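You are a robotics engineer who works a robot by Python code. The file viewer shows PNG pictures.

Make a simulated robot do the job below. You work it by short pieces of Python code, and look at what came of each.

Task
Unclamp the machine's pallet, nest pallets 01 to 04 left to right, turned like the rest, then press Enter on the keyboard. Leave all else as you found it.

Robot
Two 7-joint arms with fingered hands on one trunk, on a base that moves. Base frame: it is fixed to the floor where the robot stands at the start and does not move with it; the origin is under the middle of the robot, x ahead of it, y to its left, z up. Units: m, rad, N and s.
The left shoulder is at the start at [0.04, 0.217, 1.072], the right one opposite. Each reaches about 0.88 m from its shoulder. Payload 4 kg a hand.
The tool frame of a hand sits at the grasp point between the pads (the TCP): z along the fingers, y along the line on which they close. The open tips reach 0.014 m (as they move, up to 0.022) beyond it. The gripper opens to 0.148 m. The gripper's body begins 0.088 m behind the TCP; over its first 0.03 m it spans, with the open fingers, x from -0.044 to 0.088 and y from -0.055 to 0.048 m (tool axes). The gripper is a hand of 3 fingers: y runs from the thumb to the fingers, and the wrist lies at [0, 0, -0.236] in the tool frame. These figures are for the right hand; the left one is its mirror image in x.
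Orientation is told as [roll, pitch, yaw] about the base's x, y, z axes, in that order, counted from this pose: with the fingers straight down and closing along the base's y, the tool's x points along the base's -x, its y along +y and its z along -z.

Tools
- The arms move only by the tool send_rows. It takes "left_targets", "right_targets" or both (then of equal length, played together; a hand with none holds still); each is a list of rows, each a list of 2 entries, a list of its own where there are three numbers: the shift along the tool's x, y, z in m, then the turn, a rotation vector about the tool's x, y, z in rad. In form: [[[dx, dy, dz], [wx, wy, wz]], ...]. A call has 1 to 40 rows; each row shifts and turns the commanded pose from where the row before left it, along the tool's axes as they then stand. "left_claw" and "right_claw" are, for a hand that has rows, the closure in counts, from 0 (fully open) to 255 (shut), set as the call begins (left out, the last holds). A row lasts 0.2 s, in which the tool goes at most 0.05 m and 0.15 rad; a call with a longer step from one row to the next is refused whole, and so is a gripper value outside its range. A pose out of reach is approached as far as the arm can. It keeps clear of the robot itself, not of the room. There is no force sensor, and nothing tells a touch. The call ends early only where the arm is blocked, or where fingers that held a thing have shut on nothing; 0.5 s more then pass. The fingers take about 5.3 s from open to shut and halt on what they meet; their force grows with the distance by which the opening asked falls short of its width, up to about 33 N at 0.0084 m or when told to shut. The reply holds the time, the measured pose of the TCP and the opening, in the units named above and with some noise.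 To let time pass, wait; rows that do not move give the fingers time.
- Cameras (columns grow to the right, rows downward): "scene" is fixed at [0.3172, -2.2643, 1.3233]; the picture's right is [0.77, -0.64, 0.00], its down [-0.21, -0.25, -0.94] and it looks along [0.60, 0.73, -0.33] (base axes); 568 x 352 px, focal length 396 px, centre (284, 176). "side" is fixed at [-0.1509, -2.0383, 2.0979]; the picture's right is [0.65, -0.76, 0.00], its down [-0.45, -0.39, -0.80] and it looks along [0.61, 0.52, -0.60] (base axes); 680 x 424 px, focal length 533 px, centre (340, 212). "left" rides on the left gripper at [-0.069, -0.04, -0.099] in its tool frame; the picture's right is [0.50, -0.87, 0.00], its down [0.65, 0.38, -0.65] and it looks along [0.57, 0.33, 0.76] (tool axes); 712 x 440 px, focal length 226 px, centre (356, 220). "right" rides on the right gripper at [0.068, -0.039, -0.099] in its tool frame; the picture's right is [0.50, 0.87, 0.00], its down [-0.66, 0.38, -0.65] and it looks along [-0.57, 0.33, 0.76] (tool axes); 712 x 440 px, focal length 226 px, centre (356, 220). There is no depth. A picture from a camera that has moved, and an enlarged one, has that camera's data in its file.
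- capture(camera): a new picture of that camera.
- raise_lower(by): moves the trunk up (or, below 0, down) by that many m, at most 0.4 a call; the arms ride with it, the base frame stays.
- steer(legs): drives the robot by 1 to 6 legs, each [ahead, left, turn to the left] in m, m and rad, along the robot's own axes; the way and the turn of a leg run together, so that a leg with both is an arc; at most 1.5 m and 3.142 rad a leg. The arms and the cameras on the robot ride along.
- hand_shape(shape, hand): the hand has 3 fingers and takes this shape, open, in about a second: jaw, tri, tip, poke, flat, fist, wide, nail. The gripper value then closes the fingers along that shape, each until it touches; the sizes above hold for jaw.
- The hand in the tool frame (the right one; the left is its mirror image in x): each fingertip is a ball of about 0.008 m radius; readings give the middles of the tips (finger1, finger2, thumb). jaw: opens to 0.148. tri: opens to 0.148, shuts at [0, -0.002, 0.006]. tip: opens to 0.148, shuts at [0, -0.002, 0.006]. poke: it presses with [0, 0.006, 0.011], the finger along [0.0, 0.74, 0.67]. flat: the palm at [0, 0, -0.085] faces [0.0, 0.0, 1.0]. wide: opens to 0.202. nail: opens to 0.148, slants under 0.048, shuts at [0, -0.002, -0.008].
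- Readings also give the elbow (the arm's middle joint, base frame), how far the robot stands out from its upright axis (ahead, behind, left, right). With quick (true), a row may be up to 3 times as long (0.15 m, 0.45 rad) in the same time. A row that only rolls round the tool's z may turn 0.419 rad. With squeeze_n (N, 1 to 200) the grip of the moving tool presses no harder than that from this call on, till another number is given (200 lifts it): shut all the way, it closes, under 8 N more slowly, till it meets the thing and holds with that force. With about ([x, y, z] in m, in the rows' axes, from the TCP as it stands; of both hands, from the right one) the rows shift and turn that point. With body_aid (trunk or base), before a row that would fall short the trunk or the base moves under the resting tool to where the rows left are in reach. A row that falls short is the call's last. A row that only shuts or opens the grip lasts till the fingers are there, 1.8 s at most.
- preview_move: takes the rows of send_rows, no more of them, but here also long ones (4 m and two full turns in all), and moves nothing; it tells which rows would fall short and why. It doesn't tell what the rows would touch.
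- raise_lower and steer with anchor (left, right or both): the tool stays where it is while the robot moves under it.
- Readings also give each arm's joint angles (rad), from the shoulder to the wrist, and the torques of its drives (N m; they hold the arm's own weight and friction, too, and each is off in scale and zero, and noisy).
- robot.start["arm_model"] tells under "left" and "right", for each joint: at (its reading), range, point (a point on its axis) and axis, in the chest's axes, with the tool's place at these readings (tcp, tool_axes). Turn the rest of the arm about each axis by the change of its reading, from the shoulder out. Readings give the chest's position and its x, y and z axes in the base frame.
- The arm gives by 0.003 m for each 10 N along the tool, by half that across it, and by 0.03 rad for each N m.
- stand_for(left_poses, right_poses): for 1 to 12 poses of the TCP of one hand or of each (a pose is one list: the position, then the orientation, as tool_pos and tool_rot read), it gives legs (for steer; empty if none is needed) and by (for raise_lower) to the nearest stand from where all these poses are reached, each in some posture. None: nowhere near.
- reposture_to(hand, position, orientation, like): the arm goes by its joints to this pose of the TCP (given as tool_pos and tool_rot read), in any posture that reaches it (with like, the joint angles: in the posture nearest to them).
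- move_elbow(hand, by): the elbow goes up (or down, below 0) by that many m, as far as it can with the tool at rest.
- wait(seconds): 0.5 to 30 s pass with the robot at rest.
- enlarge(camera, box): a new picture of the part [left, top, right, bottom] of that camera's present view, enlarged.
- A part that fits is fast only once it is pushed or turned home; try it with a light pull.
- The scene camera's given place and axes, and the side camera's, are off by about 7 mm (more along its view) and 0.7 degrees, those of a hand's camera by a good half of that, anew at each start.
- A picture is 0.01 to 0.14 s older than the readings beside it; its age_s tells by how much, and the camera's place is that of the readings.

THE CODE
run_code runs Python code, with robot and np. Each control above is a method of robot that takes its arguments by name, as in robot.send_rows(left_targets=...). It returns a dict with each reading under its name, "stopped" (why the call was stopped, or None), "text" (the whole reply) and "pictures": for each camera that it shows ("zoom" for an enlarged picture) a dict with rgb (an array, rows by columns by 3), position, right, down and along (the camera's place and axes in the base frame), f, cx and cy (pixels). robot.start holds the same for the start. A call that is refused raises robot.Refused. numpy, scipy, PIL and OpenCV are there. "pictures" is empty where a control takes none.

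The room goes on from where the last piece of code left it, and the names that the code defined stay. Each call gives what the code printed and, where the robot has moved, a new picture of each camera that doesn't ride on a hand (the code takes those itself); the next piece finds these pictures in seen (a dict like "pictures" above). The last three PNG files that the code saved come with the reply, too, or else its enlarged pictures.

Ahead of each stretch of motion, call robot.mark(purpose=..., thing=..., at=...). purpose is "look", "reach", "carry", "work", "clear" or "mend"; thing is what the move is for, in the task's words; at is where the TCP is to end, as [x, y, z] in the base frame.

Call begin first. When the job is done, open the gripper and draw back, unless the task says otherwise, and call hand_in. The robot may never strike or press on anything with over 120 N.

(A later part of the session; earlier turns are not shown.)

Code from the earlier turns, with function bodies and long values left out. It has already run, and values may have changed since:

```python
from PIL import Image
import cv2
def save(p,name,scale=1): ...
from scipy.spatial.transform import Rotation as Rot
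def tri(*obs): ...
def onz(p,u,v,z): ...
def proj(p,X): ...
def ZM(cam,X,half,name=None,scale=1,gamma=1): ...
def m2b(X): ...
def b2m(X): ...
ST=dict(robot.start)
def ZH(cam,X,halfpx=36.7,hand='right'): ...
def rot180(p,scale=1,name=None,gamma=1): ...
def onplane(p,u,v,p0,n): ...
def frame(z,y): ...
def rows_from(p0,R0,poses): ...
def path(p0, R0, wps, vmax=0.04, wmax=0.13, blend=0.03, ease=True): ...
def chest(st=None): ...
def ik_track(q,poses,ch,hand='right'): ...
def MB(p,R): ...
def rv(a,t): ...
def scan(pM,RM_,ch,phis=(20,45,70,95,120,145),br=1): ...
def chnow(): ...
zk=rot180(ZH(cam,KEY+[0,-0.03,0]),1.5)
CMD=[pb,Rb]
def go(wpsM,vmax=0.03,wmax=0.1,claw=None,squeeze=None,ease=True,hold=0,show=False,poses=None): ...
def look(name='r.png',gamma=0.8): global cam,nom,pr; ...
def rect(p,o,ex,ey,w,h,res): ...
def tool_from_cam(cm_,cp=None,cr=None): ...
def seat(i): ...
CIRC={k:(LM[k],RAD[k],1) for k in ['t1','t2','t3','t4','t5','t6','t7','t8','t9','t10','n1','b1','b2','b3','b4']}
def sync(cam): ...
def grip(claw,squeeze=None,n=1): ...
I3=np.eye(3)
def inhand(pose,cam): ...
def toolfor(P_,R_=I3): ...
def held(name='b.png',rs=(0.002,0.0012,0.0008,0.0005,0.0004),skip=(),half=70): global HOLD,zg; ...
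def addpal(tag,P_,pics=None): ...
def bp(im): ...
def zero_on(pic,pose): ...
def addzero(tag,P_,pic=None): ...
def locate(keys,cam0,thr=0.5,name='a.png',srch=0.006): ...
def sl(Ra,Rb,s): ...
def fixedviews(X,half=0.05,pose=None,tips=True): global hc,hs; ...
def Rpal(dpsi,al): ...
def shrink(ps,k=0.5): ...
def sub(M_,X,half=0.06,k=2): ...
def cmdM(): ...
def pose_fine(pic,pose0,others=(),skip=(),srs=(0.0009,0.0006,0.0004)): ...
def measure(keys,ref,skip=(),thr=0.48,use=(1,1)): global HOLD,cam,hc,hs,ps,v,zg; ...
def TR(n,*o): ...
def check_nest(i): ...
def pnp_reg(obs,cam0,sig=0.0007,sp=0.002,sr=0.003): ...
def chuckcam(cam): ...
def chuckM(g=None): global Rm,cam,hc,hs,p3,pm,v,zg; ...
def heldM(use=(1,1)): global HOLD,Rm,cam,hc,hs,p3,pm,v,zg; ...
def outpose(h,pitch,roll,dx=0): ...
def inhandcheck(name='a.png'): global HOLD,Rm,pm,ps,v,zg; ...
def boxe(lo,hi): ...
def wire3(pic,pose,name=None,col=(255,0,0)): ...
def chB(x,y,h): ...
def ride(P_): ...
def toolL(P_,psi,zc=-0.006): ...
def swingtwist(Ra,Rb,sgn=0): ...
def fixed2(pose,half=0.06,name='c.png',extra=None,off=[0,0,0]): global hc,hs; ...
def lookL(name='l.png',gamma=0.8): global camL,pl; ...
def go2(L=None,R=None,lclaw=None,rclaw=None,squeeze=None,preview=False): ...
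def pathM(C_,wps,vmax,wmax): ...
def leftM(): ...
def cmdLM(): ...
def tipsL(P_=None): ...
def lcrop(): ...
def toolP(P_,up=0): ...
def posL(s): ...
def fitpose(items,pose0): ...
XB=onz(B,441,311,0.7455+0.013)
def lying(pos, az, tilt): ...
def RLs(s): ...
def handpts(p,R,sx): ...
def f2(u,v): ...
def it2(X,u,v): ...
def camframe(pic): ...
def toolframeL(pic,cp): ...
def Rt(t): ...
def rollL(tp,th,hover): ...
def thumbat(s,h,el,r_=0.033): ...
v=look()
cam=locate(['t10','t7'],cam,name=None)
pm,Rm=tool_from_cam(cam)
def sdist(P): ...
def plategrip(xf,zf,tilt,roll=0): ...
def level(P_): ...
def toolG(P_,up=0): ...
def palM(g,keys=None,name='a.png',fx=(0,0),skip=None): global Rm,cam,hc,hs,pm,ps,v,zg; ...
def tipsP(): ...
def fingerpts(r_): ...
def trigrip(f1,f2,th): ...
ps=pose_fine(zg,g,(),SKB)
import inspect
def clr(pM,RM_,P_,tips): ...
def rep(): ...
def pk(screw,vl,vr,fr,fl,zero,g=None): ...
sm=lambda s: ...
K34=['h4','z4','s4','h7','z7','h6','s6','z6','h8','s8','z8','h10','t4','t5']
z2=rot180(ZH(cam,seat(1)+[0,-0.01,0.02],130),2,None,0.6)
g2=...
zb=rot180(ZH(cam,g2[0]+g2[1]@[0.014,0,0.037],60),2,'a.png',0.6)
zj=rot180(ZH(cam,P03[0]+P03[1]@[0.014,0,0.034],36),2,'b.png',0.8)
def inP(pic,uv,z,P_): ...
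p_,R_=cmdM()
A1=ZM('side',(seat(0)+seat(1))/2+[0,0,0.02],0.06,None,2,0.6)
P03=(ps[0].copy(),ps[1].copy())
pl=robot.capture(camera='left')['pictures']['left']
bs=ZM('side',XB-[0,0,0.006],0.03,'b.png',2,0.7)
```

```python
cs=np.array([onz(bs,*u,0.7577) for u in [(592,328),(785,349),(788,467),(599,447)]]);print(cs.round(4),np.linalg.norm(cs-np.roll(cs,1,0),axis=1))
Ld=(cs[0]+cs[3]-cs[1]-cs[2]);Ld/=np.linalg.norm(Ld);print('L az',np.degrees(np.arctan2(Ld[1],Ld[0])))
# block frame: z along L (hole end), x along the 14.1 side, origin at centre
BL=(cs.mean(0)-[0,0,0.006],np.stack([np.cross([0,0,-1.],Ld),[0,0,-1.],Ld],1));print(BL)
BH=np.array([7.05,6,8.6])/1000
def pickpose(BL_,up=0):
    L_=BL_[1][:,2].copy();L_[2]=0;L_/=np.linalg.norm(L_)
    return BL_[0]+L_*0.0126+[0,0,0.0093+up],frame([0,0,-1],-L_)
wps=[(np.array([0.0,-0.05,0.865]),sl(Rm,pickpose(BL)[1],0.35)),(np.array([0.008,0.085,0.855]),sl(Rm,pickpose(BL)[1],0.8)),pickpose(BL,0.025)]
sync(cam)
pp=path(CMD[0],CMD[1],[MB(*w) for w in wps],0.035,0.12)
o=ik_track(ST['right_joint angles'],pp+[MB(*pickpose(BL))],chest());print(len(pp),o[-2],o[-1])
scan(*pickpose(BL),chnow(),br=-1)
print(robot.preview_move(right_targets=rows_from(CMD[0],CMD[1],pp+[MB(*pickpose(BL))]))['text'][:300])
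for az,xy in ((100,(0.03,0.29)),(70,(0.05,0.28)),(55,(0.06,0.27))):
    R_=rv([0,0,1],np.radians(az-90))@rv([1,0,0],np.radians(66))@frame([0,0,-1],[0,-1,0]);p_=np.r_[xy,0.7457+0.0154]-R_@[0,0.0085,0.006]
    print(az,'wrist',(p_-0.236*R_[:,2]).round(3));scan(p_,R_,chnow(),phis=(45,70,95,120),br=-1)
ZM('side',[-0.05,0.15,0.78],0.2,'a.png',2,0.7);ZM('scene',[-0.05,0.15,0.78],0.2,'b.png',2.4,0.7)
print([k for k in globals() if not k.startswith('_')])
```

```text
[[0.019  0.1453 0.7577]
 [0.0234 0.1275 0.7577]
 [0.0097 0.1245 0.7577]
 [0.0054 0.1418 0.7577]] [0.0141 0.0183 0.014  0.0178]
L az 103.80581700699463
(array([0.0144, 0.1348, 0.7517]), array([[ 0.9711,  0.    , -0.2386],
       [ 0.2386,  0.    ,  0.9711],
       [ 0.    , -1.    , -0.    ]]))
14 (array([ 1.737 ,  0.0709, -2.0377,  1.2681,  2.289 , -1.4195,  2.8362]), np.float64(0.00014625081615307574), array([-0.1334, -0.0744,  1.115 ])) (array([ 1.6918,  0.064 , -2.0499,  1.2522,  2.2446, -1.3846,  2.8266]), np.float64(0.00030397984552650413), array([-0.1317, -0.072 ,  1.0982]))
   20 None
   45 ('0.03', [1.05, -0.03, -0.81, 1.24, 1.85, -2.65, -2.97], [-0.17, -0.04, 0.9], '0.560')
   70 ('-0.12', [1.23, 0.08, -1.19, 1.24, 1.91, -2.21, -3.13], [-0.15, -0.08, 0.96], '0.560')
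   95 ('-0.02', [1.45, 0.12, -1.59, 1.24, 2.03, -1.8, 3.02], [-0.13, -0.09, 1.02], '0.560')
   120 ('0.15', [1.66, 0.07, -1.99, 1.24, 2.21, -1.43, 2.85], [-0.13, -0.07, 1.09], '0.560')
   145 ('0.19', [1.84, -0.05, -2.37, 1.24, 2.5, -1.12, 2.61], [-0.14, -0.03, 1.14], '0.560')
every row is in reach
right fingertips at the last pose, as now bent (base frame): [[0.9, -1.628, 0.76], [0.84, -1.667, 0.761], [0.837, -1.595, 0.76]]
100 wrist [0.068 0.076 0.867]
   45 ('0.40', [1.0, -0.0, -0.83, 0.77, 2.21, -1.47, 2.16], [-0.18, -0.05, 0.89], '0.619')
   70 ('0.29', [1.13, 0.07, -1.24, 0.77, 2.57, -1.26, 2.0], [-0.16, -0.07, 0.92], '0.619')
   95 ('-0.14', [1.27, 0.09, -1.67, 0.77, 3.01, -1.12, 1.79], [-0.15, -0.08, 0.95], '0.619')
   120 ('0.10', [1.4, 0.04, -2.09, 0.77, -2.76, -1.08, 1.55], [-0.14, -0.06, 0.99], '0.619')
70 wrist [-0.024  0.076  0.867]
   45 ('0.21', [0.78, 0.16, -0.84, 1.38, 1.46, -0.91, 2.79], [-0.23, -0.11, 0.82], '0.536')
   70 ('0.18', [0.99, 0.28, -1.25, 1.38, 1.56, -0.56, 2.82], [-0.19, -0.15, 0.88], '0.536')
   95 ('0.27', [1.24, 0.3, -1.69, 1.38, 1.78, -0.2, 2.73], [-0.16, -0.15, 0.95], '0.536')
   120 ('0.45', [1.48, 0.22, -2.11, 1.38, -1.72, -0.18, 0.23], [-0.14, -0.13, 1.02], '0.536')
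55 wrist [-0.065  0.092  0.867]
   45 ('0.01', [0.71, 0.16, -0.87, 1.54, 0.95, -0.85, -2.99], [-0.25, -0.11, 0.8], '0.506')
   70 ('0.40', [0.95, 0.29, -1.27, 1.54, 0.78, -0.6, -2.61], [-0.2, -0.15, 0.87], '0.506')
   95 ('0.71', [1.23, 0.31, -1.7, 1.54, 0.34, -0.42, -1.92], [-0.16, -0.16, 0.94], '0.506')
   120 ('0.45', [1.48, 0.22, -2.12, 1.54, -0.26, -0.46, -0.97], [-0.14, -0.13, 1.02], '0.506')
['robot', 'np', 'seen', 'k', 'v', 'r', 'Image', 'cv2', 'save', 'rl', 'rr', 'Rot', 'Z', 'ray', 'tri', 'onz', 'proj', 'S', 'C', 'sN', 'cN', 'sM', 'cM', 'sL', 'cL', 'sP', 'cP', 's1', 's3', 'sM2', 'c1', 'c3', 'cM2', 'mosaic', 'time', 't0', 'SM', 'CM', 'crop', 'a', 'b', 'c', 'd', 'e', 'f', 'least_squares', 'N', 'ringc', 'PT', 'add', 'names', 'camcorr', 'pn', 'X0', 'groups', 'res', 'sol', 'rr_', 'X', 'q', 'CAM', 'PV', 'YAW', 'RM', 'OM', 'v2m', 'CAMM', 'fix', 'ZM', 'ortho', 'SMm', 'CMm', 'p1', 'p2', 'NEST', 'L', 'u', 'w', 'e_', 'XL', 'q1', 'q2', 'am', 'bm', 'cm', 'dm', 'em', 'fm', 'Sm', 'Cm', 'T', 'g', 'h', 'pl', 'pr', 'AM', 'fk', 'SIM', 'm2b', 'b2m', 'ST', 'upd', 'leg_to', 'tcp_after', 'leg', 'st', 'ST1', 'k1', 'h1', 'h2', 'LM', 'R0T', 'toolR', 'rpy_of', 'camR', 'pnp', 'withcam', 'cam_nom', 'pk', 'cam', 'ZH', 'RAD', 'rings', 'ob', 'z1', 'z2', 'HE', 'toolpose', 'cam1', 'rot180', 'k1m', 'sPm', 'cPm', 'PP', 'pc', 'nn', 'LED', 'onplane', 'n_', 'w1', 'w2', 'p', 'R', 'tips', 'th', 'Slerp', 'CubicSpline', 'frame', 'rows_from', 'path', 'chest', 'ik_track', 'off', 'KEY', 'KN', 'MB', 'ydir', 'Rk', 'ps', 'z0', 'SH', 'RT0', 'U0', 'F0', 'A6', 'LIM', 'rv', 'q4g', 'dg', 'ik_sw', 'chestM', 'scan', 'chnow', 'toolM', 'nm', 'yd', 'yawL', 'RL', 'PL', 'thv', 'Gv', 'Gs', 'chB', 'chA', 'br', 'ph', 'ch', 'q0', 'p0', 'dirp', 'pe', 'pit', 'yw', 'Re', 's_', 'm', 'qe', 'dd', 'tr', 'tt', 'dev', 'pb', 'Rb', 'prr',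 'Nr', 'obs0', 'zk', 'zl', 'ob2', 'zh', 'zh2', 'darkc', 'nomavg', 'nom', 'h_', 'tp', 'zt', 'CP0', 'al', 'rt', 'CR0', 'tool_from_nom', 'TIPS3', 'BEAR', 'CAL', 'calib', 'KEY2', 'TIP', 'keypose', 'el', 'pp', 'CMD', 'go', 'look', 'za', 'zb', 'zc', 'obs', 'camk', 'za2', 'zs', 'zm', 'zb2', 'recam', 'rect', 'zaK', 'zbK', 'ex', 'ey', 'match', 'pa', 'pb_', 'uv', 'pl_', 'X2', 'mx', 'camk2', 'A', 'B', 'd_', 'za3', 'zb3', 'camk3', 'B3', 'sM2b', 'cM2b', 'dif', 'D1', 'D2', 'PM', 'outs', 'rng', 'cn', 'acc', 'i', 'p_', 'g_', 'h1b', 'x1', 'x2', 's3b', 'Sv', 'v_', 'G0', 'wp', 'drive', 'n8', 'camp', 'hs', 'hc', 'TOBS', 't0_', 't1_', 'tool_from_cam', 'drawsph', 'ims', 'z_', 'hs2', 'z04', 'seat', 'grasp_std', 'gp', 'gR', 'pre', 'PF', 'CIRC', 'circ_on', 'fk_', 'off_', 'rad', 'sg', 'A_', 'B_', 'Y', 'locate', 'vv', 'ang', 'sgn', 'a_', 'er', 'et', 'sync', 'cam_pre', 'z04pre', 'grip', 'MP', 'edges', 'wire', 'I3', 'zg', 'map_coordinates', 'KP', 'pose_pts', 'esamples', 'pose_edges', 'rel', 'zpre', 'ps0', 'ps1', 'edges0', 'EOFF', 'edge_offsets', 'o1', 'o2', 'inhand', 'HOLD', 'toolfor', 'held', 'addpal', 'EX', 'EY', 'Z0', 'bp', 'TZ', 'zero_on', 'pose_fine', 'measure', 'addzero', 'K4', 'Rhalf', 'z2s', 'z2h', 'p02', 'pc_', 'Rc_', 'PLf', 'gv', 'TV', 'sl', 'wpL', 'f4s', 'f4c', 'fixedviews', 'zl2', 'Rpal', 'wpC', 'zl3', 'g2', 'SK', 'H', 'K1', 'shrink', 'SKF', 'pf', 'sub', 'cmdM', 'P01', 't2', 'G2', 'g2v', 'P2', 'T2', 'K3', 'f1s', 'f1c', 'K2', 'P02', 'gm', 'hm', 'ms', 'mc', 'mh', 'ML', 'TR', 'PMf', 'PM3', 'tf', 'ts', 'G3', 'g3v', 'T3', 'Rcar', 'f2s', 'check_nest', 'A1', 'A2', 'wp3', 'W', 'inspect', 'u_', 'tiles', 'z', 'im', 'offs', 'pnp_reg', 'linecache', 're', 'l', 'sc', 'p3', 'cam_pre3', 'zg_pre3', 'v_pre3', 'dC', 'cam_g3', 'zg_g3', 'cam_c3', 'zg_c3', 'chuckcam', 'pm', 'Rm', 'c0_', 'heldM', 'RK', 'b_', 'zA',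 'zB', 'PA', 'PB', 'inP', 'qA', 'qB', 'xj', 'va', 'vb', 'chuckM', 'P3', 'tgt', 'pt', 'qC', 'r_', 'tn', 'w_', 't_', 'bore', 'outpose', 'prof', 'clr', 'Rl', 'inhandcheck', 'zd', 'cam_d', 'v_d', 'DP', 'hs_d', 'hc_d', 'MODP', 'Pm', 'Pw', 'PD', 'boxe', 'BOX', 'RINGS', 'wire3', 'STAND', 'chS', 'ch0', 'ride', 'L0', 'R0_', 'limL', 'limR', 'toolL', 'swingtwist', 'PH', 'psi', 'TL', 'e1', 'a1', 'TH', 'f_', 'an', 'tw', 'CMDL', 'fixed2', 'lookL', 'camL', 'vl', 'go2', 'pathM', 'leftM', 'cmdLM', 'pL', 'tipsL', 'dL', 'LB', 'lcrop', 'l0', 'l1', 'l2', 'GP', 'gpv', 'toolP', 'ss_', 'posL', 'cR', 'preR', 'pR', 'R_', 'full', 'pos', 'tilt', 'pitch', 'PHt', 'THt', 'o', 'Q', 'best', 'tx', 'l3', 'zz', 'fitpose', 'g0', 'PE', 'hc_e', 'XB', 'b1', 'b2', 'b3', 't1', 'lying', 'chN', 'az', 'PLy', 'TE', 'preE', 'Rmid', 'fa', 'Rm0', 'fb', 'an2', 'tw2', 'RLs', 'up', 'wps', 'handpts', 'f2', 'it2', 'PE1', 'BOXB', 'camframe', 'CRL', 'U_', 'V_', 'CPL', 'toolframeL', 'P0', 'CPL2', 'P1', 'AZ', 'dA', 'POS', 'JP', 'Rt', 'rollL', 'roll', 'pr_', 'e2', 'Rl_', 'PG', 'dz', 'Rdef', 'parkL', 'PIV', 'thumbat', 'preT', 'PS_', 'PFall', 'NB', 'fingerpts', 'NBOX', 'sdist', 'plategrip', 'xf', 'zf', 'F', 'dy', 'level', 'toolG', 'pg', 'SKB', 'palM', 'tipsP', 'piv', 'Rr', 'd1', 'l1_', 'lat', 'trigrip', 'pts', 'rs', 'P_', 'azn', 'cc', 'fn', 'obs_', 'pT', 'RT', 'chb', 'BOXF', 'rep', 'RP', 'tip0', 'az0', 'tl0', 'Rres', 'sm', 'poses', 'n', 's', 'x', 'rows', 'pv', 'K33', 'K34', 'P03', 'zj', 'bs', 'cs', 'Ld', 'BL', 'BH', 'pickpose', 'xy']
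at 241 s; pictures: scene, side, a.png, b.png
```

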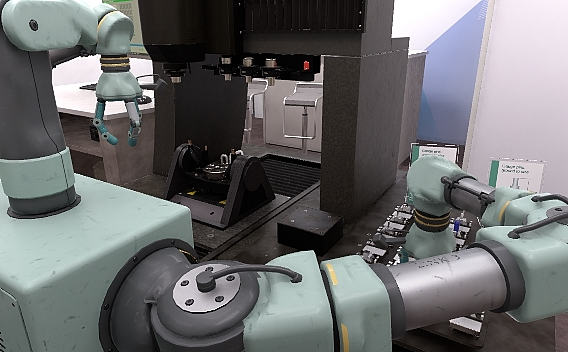

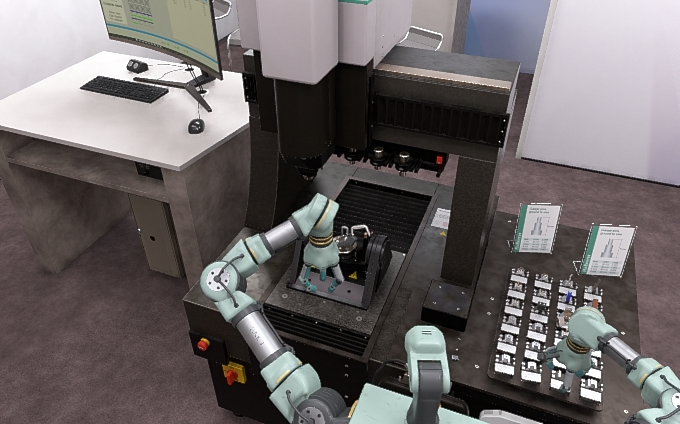

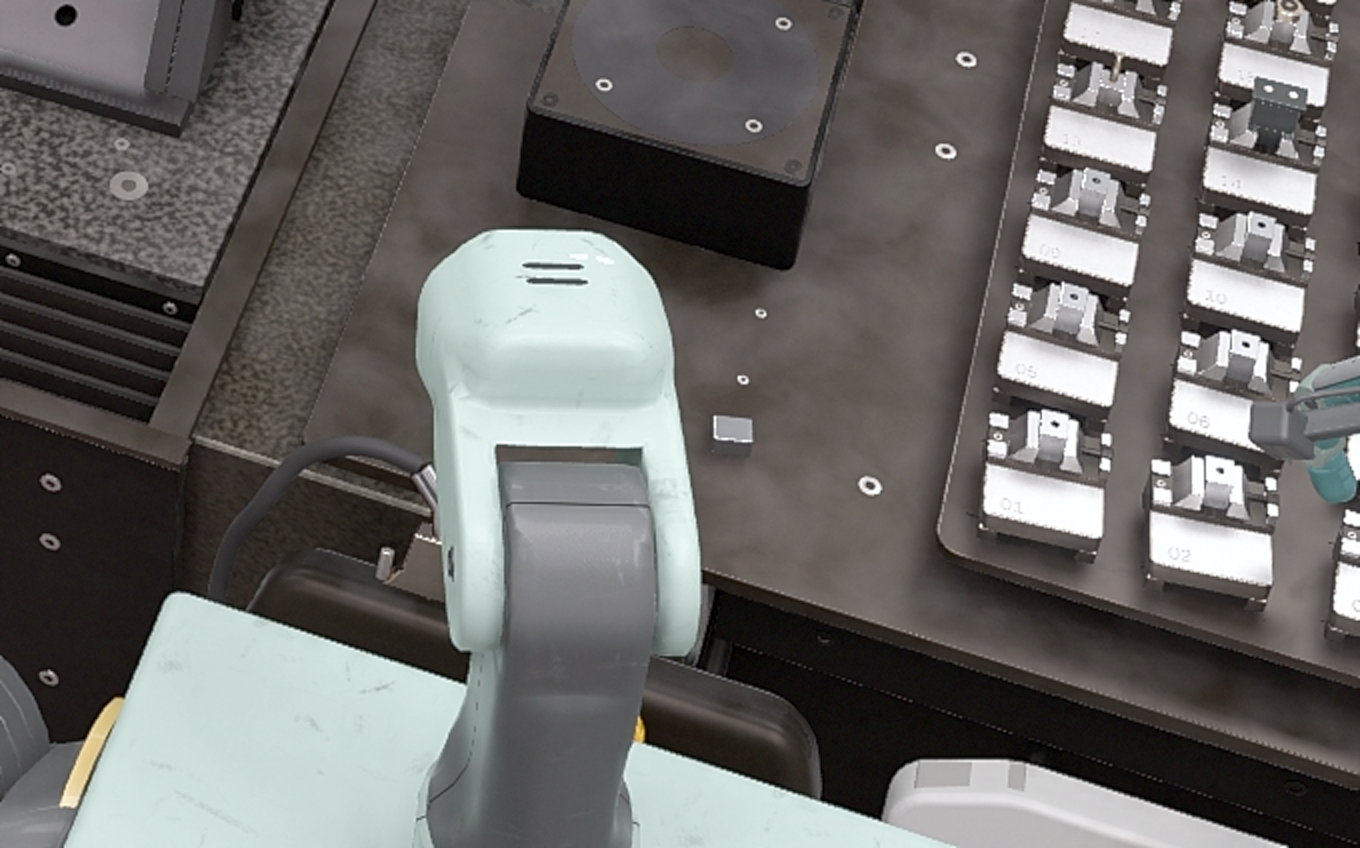

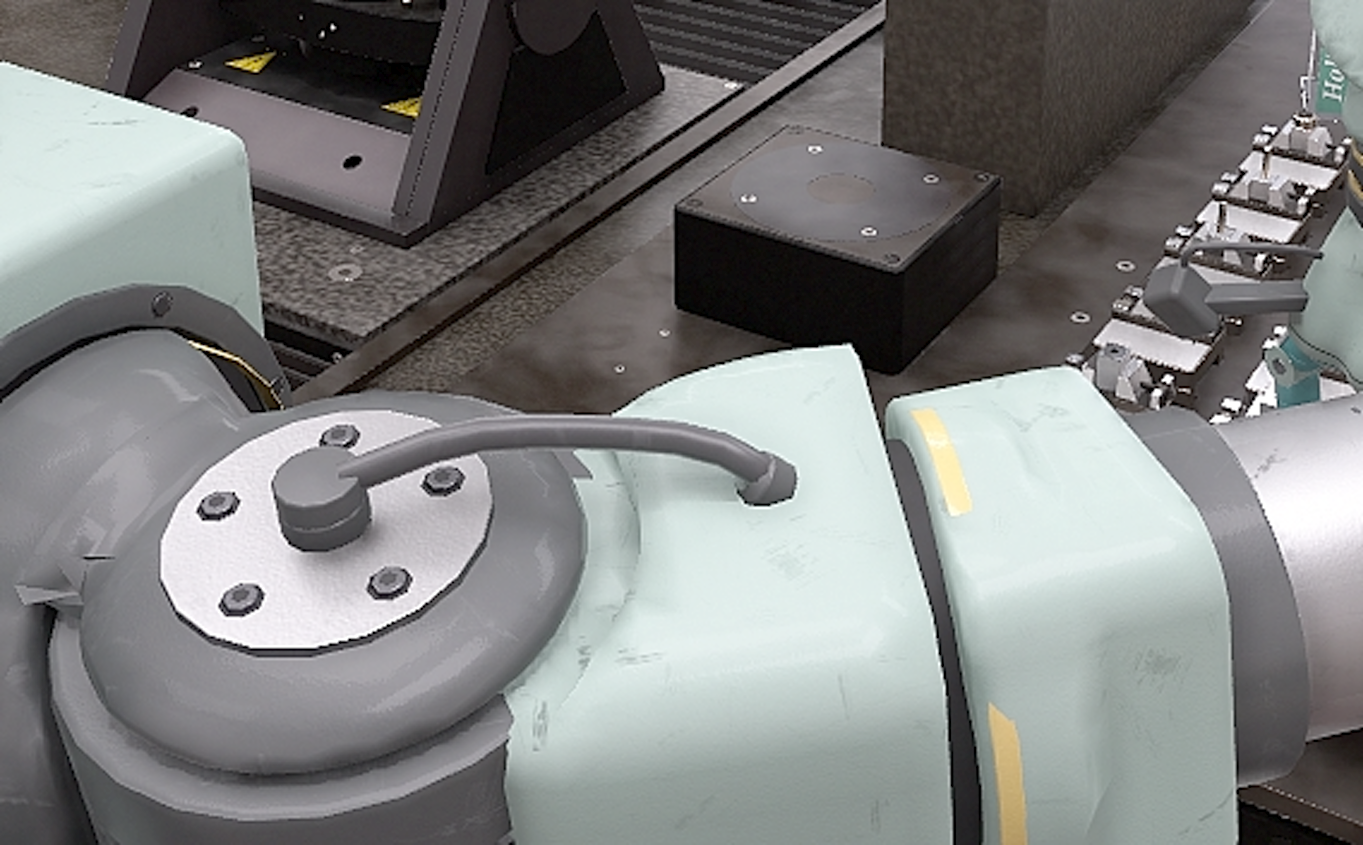

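```python
BH=np.array([7,6,9])/1000
def pickpose(BL_,up=0):
    L_=BL_[1][:,2].copy();L_[2]=0;L_/=np.linalg.norm(L_)
    return BL_[0]+L_*0.013+[0,0,0.0093+up],frame([0,0,-1],-L_)
wps=[(np.array([0.0,-0.05,0.865]),sl(Rm,pickpose(BL)[1],0.35)),(np.array([0.008,0.085,0.855]),sl(Rm,pickpose(BL)[1],0.8)),pickpose(BL,0.02)+(0.025,)]
robot.mark(purpose='mend',thing='workpiece block of pallet 03',at=m2b(pickpose(BL)[0]).tolist())
go(wps,vmax=0.035,wmax=0.12,claw=200,squeeze=10)
def wireB(pic,B_,name=None,col=(255,0,0)):
    im=np.ascontiguousarray(pic['rgb'].copy())
    for e in boxe(-BH*1000,BH*1000): cv2.polylines(im,[((proj(pic,B_[0]+np.array(e)@B_[1].T)-.5)*16).astype(np.int32)],False,col,1,cv2.LINE_AA,4)
    q=dict(pic,rgb=im)
    if name: save(q,name)
    return q
def blk(B_,keys=None,half=36):
    global cam,v,pm,Rm,zk
    v=look('b.png')
    if keys: cam=locate(keys,cam,name=None)
    pm,Rm=tool_from_cam(cam);zk=rot180(ZH(cam,B_[0],half),2,None,0.7);wireB(zk,B_,'a.png')
blk(BL,['t1','t6','t7','h5','z5','s5'])
```

```text
rows 15 t 244.6 stopped None err mm [-0.2 -2.2 -1.5] rot [-0.0007 -0.0046 -0.0003] q [1.74, 0.087, -2.047, 1.306, 2.262, -1.393, 2.847] gap 0.0313 tips [[0.0194, 0.0127, 0.0062], [-0.0208, 0.012, 0.0055], [0.0001, -0.0239, 0.0058]] tq [19.0, 1.28, 5.03, -1.79, 0.01, 0.06, -0.06]
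nom-cmd mm [ 0.2  0.5 -0.6] [-0.0013 -0.0048  0.001 ]
{'t1': [-0.02, -0.04], 't6': [0.0, 0.02], 't7': [-0.03, 0.02], 'h5': [-0.02, 0.02], 'z5': [0.06, -0.02]}
tool true-cmd mm [ 0.13  0.23 -0.95] [-0.0011 -0.0047  0.0023]
at 245 s; pictures: scene, side, b.png, a.png
```

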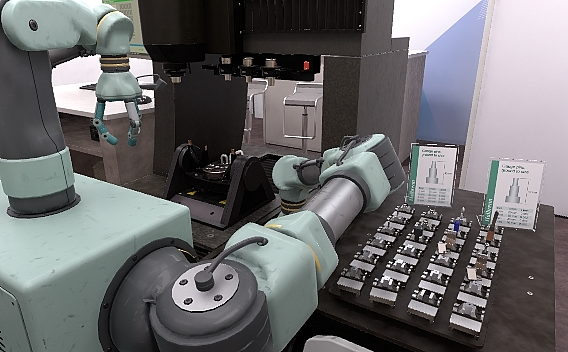

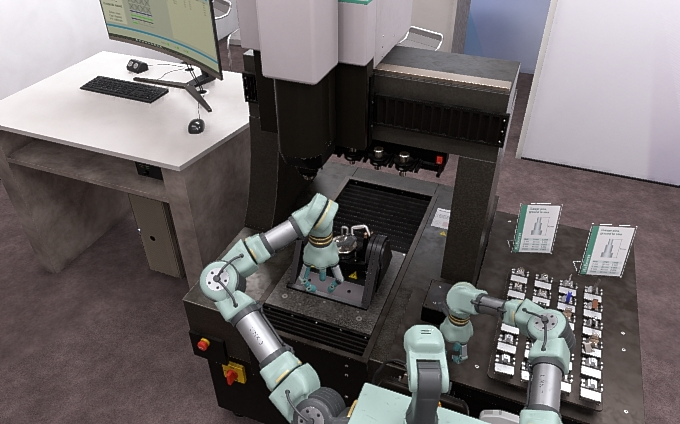

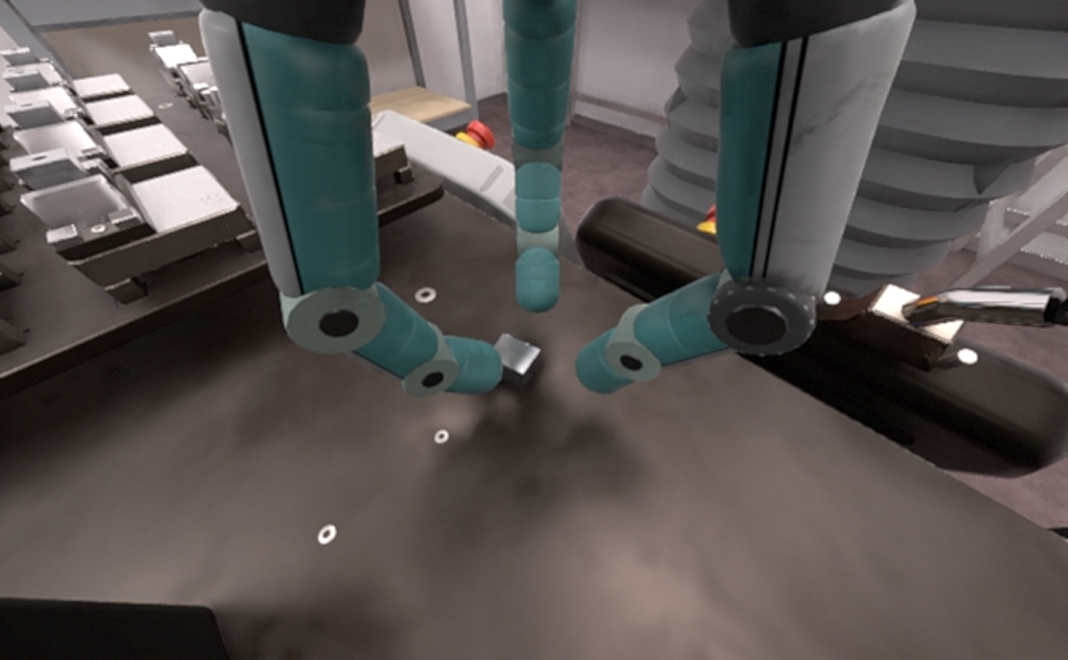

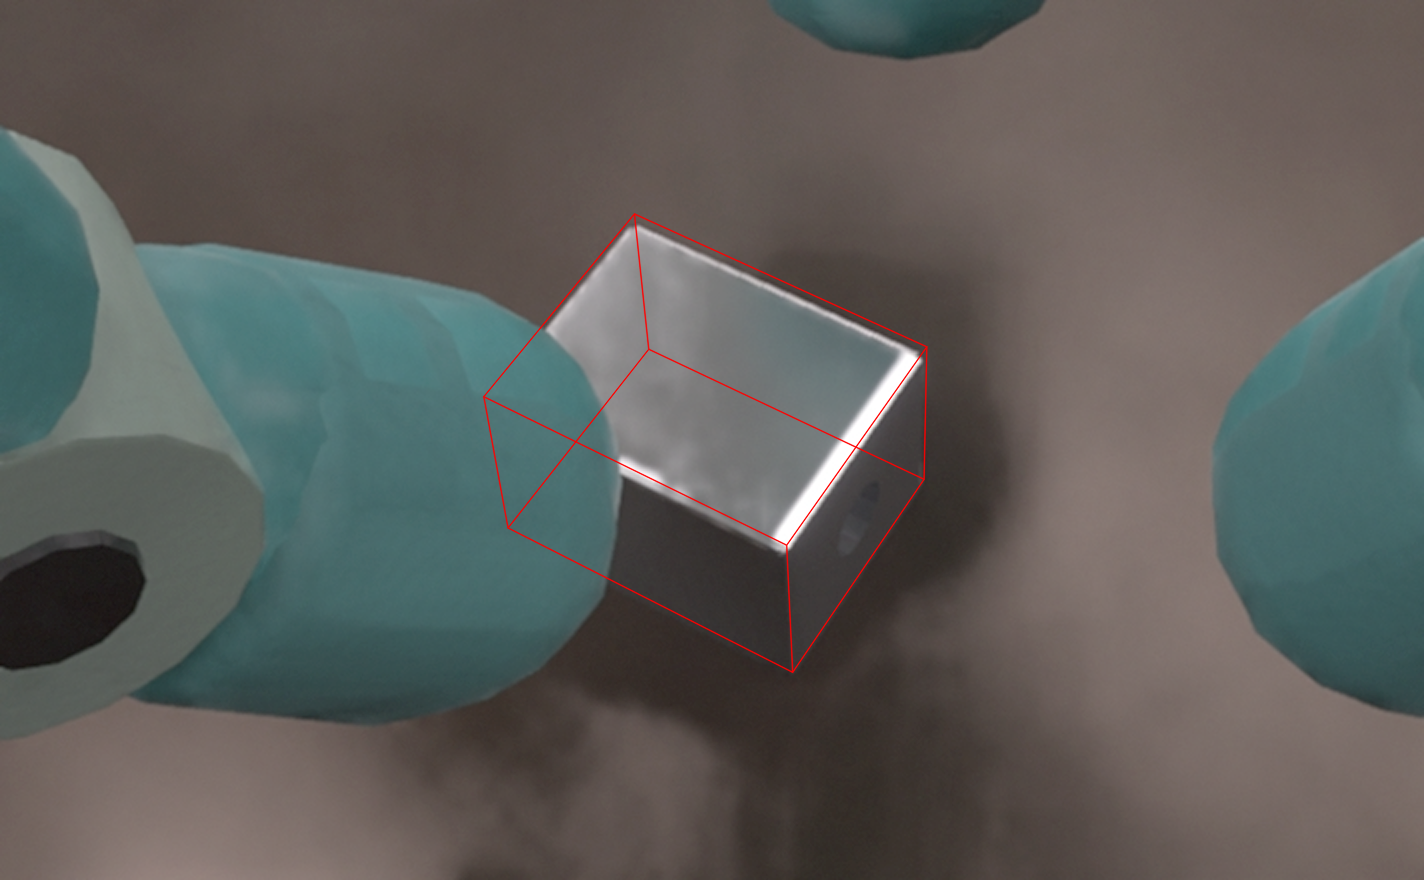

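```python
BL=(BL[0]+[0.0003,0,0],BL[1]);v_hov=v;sync(cam)
robot.mark(purpose='reach',thing='workpiece block of pallet 03',at=m2b(pickpose(BL)[0]).tolist())
go([pickpose(BL,-0.0003)],vmax=0.007)
KB=['t1','t6','t7','h5','z5','s5','t9','t10']
blk(BL,KB)
def tipsB(B_): return (((pm+np.array(ST['right_fingertips'])@Rm.T)-B_[0])@B_[1]*1000).round(1).tolist()
print(tipsB(BL))
hz=-np.mean([t[1] for t in tipsB(BL)[:2]])+6;print('pinch height',hz)
if 8<hz<10.3:
    grip(238,4,n=2);blk(BL,KB);print(tipsB(BL))
```

```text
rows 5 t 245.9 stopped None err mm [ 0.2 -2.3  0.2] rot [-0.0012 -0.0027 -0.0003] q [1.703, 0.08, -2.054, 1.285, 2.234, -1.372, 2.836] gap 0.0314 tips [[0.0194, 0.0127, 0.0062], [-0.0208, 0.012, 0.0055], [0.0001, -0.0239, 0.0058]] tq [18.88, -0.06, 5.12, -1.91, 0.08, -0.02, -0.02]
nom-cmd mm [ 0.4 -1.2  0. ] [-0.0023 -0.0031  0.0015]
{'t1': [-0.04, -0.02], 't6': [0.01, 0.02], 't7': [-0.0, -0.0], 'z5': [0.03, -0.01]}
tool true-cmd mm [ 0.6  -0.12  0.47] [-0.0022 -0.0029  0.0018]
[[20.0, -3.4, 0.1], [-20.2, -4.0, 0.7], [0.6, -3.6, 36.6]]
pinch height 9.7
rows 2 t 251.3 stopped None err mm [ 0.  -1.9 -0.6] rot [-0.0012 -0.0027 -0.0003] q [1.703, 0.08, -2.054, 1.285, 2.234, -1.372, 2.836] gap 0.0168 tips [[0.0133, 0.0066, 0.0054], [-0.0139, 0.0067, 0.005], [0.0001, -0.0118, 0.0039]] tq [19.81, 0.33, 5.03, -1.72, 0.08, 0.07, 0.01]
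nom-cmd mm [ 0.9 -1.9 -0.1] [-0.0017 -0.0014  0.001 ]
{'t1': [-0.02, -0.05], 't6': [-0.01, 0.03], 't7': [-0.01, -0.0], 'z5': [0.03, 0.01]}
tool true-cmd mm [ 0.65  0.05 -0.06] [-0.0019 -0.0015  0.0018]
[[14.0, -3.6, 6.3], [-13.2, -3.9, 6.2], [0.7, -5.0, 24.7]]
at 253 s; pictures: scene, side, b.png, a.png
```

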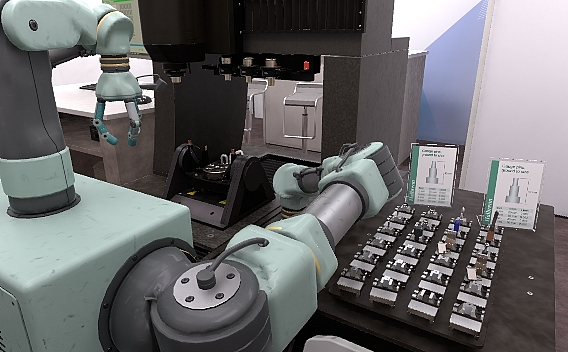

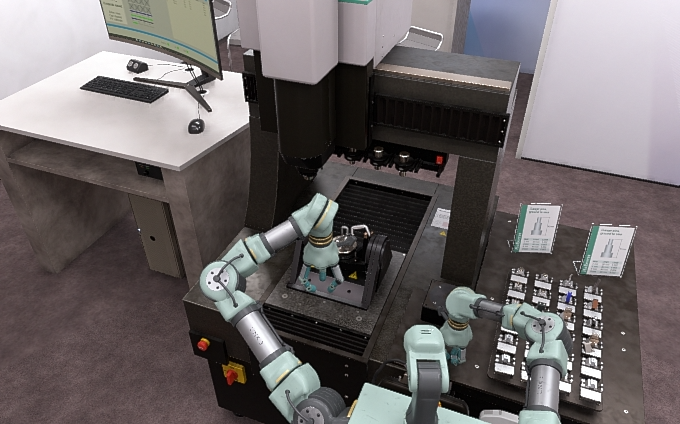

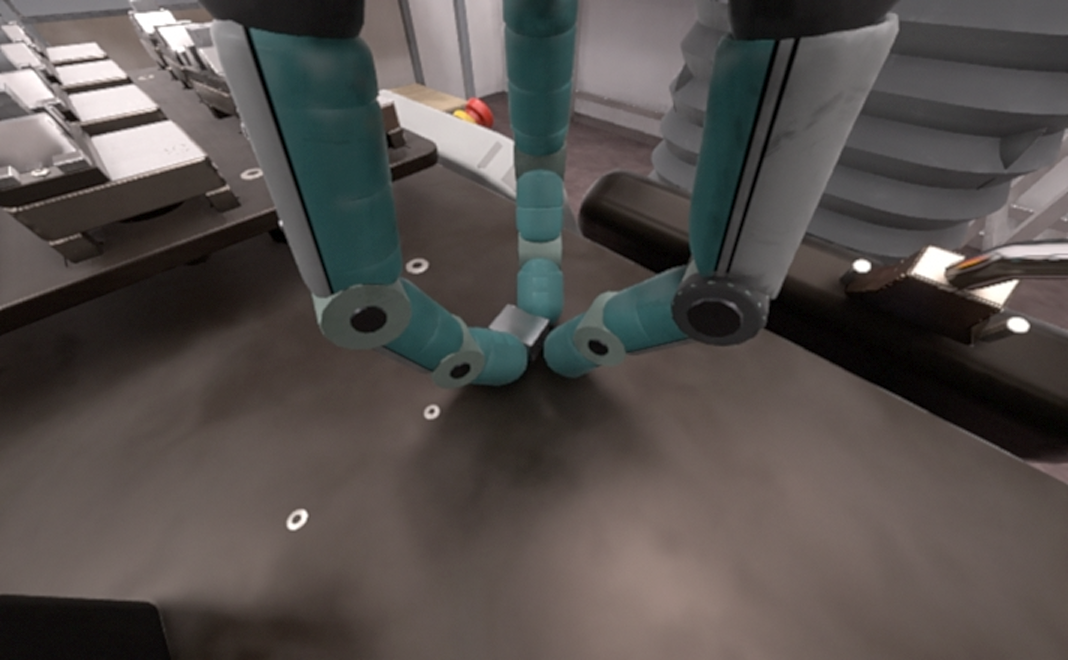

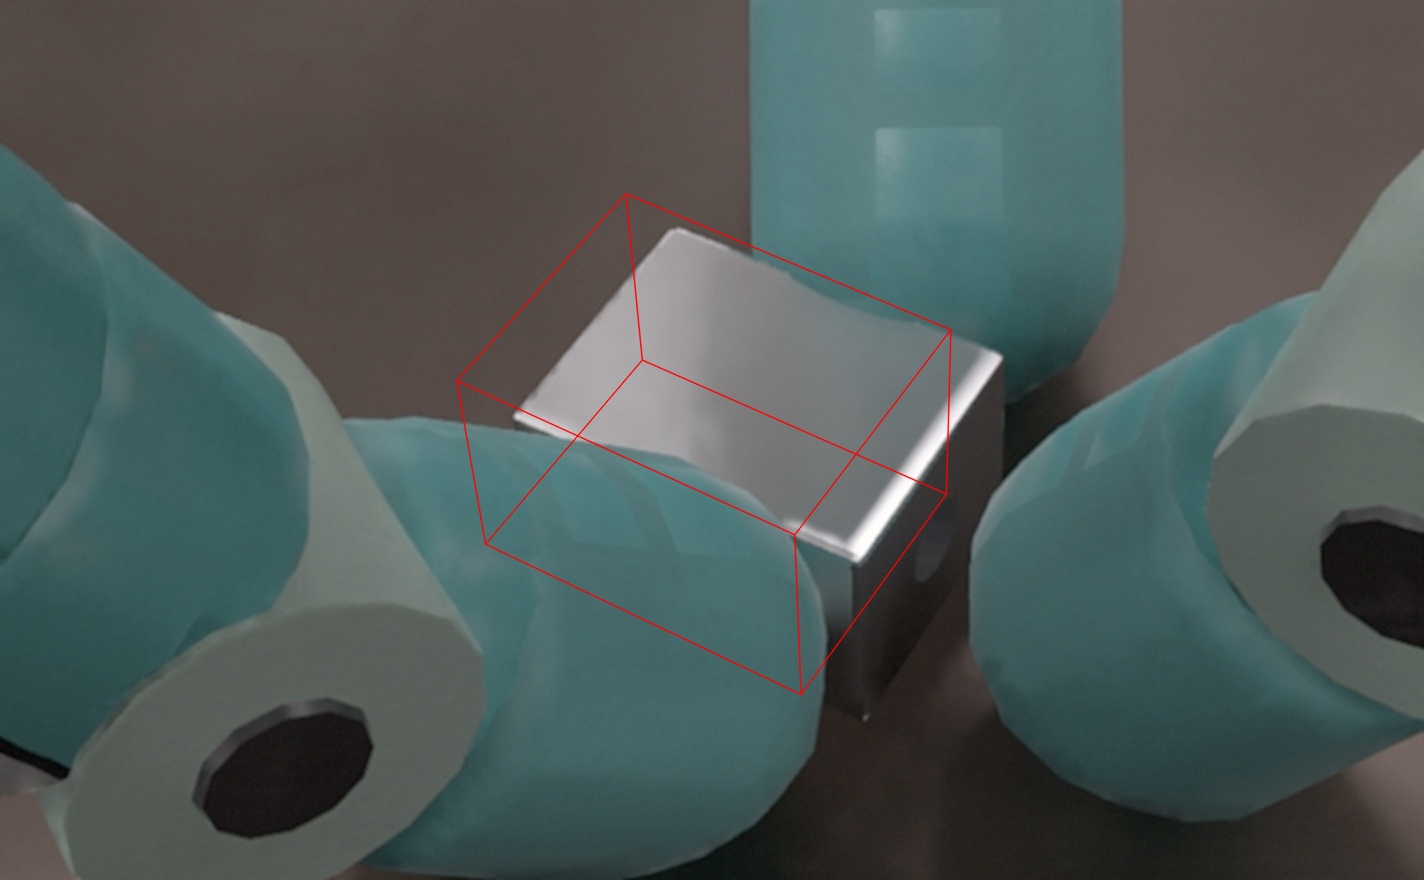

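```python
B1=fitpose([(zk,(-7,-6,-9),(675,227)),(zk,(7,-6,-9),(512,418)),(zk,(-7,-6,9),(1004,357)),(zk,(7,-6,9),(857,563)),(zk,(7,6,9),(866,720))],BL)
print(B1,tipsB(B1))
for a_,b_ in [((832,299),(862,267)),((966,356),(1018,325)),((610,197),(614,172)),((1060,300),(1066,255))]: print(tri((v_hov,*a_),(v,*b_)))
```

```text
res [-0. -0.  2.  0. -0. -3. -0.  0. -2.  1.]
(array([0.0134, 0.1372, 0.7504]), array([[ 0.9668, -0.0123, -0.2551],
       [ 0.2553,  0.0193,  0.9667],
       [-0.0069, -0.9997,  0.0218]])) [[14.6, -4.9, 3.5], [-12.6, -5.1, 3.8], [1.7, -5.8, 22.1]]
(array([-0.1187,  0.2226,  0.7541]), array([0.0011, 0.0011]))
(array([-0.1197,  0.2741,  0.7541]), array([0.0008, 0.0008]))
(array([-0.1473,  0.0713,  0.7402]), array([0.0014, 0.0014]))
(array([-0.1003,  0.262 ,  0.7927]), array([0.0067, 0.0067]))
at 253 s; pictures: none, as the robot has not moved
```

```python
def alongray(B_,z): d_=B_[0]-cam[0];return (cam[0]+d_*(z-cam[0][2])/d_[2],B_[1])
B1=alongray(B1,0.7517);HOLD=inhand(B1,cam);sync(cam);print(tipsB(B1))
BC=np.array([[a,b,c] for a in (1,-1) for b in (1,-1) for c in (1,-1)])*BH
azb=np.arctan2(B1[1][1,2],B1[1][0,2])
poses=[];n=20
for k in range(1,n+1):
    s=k/n;c=sm((s-0.08)/0.75);a=sm((s-0.12)/0.88)
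    az_=azb+(np.radians(84)-azb)*a
    R_=rv([0,0,1],az_)@rv([0,-1,0],np.radians(66)*a)@rv([0,0,1],-azb)@B1[1]
    P_=B1[0]+(np.array([0.005,0.285,0])-B1[0])*c;P_[2]=0.7457+0.012*sm(s/0.2)-0.009*sm((s-0.75)/0.25)-(BC@R_.T)[:,2].min()
    poses.append(MB(*toolfor(P_,R_)))
o=ik_track(ST['right_joint angles'],poses,chest())
for x,p_ in list(zip(o,poses))[3::4]: print(x[0].round(2),round(x[1],3),x[2].round(2),'wrist',b2m(p_[0]-0.236*p_[1][:,2]).round(3))
pv=robot.preview_move(right_targets=rows_from(CMD[0],CMD[1],poses));print(pv['text'][:300])
if pv['text'].startswith('every row') and max(x[1] for x in o)<0.05:
    robot.mark(purpose='mend',thing='workpiece block of pallet 03',at=poses[-1][0].tolist())
    go(None,poses=poses)
    B2=(P_,R_);blk(B2,['t9','t10','t7']);print(tipsB(B2))
    ZM('side',[0.0,0.08,0.83],0.16,'c.png',2,0.7)
```

```text
[[13.7, -3.6, 2.9], [-13.5, -3.8, 3.2], [0.8, -4.6, 21.5]]
[ 1.71  0.06 -2.03  1.25  2.27 -1.39  2.83] 0.0 [-0.13 -0.07  1.1 ] wrist [0.013 0.152 1.01 ]
[ 1.64  0.1  -1.92  1.23  2.29 -1.25  2.77] 0.0 [-0.13 -0.08  1.08] wrist [0.021 0.139 1.005]
[ 1.49  0.2  -1.77  1.29  2.22 -0.94  2.68] 0.001 [-0.13 -0.12  1.03] wrist [0.015 0.111 0.969]
[ 1.27  0.29 -1.6   1.37  2.15 -0.64  2.49] 0.001 [-0.15 -0.15  0.96] wrist [-0.006  0.083  0.909]
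[ 1.12  0.32 -1.47  1.38  2.17 -0.56  2.32] 0.0 [-0.17 -0.16  0.92] wrist [-0.018  0.066  0.869]
every row is in reach
right fingertips at the last pose, as now bent (base frame): [[0.821, -1.502, 0.77], [0.795, -1.508, 0.77], [0.807, -1.498, 0.787]]
rows 20 t 258.9 stopped None err mm [ 0.7 -3.3  0.3] rot [-0.0041  0.0027 -0.0034] q [1.121, 0.337, -1.47, 1.405, 2.15, -0.557, 2.34] gap 0.0168 tips [[0.0133, 0.0066, 0.0054], [-0.0139, 0.0067, 0.005], [0.0001, -0.0118, 0.0039]] tq [17.86, -0.78, 5.92, 2.39, 0.28, 0.55, -0.04]
nom-cmd mm [-0.3 -2.9 -0.6] [-0.001   0.0019 -0.0032]
{'t9': [0.03, 0.01], 't10': [-0.03, -0.02]}
tool true-cmd mm [ 0.8  -2.03  0.11] [-0.0007  0.0013 -0.0028]
[[14.7, -5.5, 2.2], [-12.5, -5.6, 2.6], [1.8, -6.4, 20.9]]
at 260 s; pictures: scene, side, b.png, a.png, c.png
```

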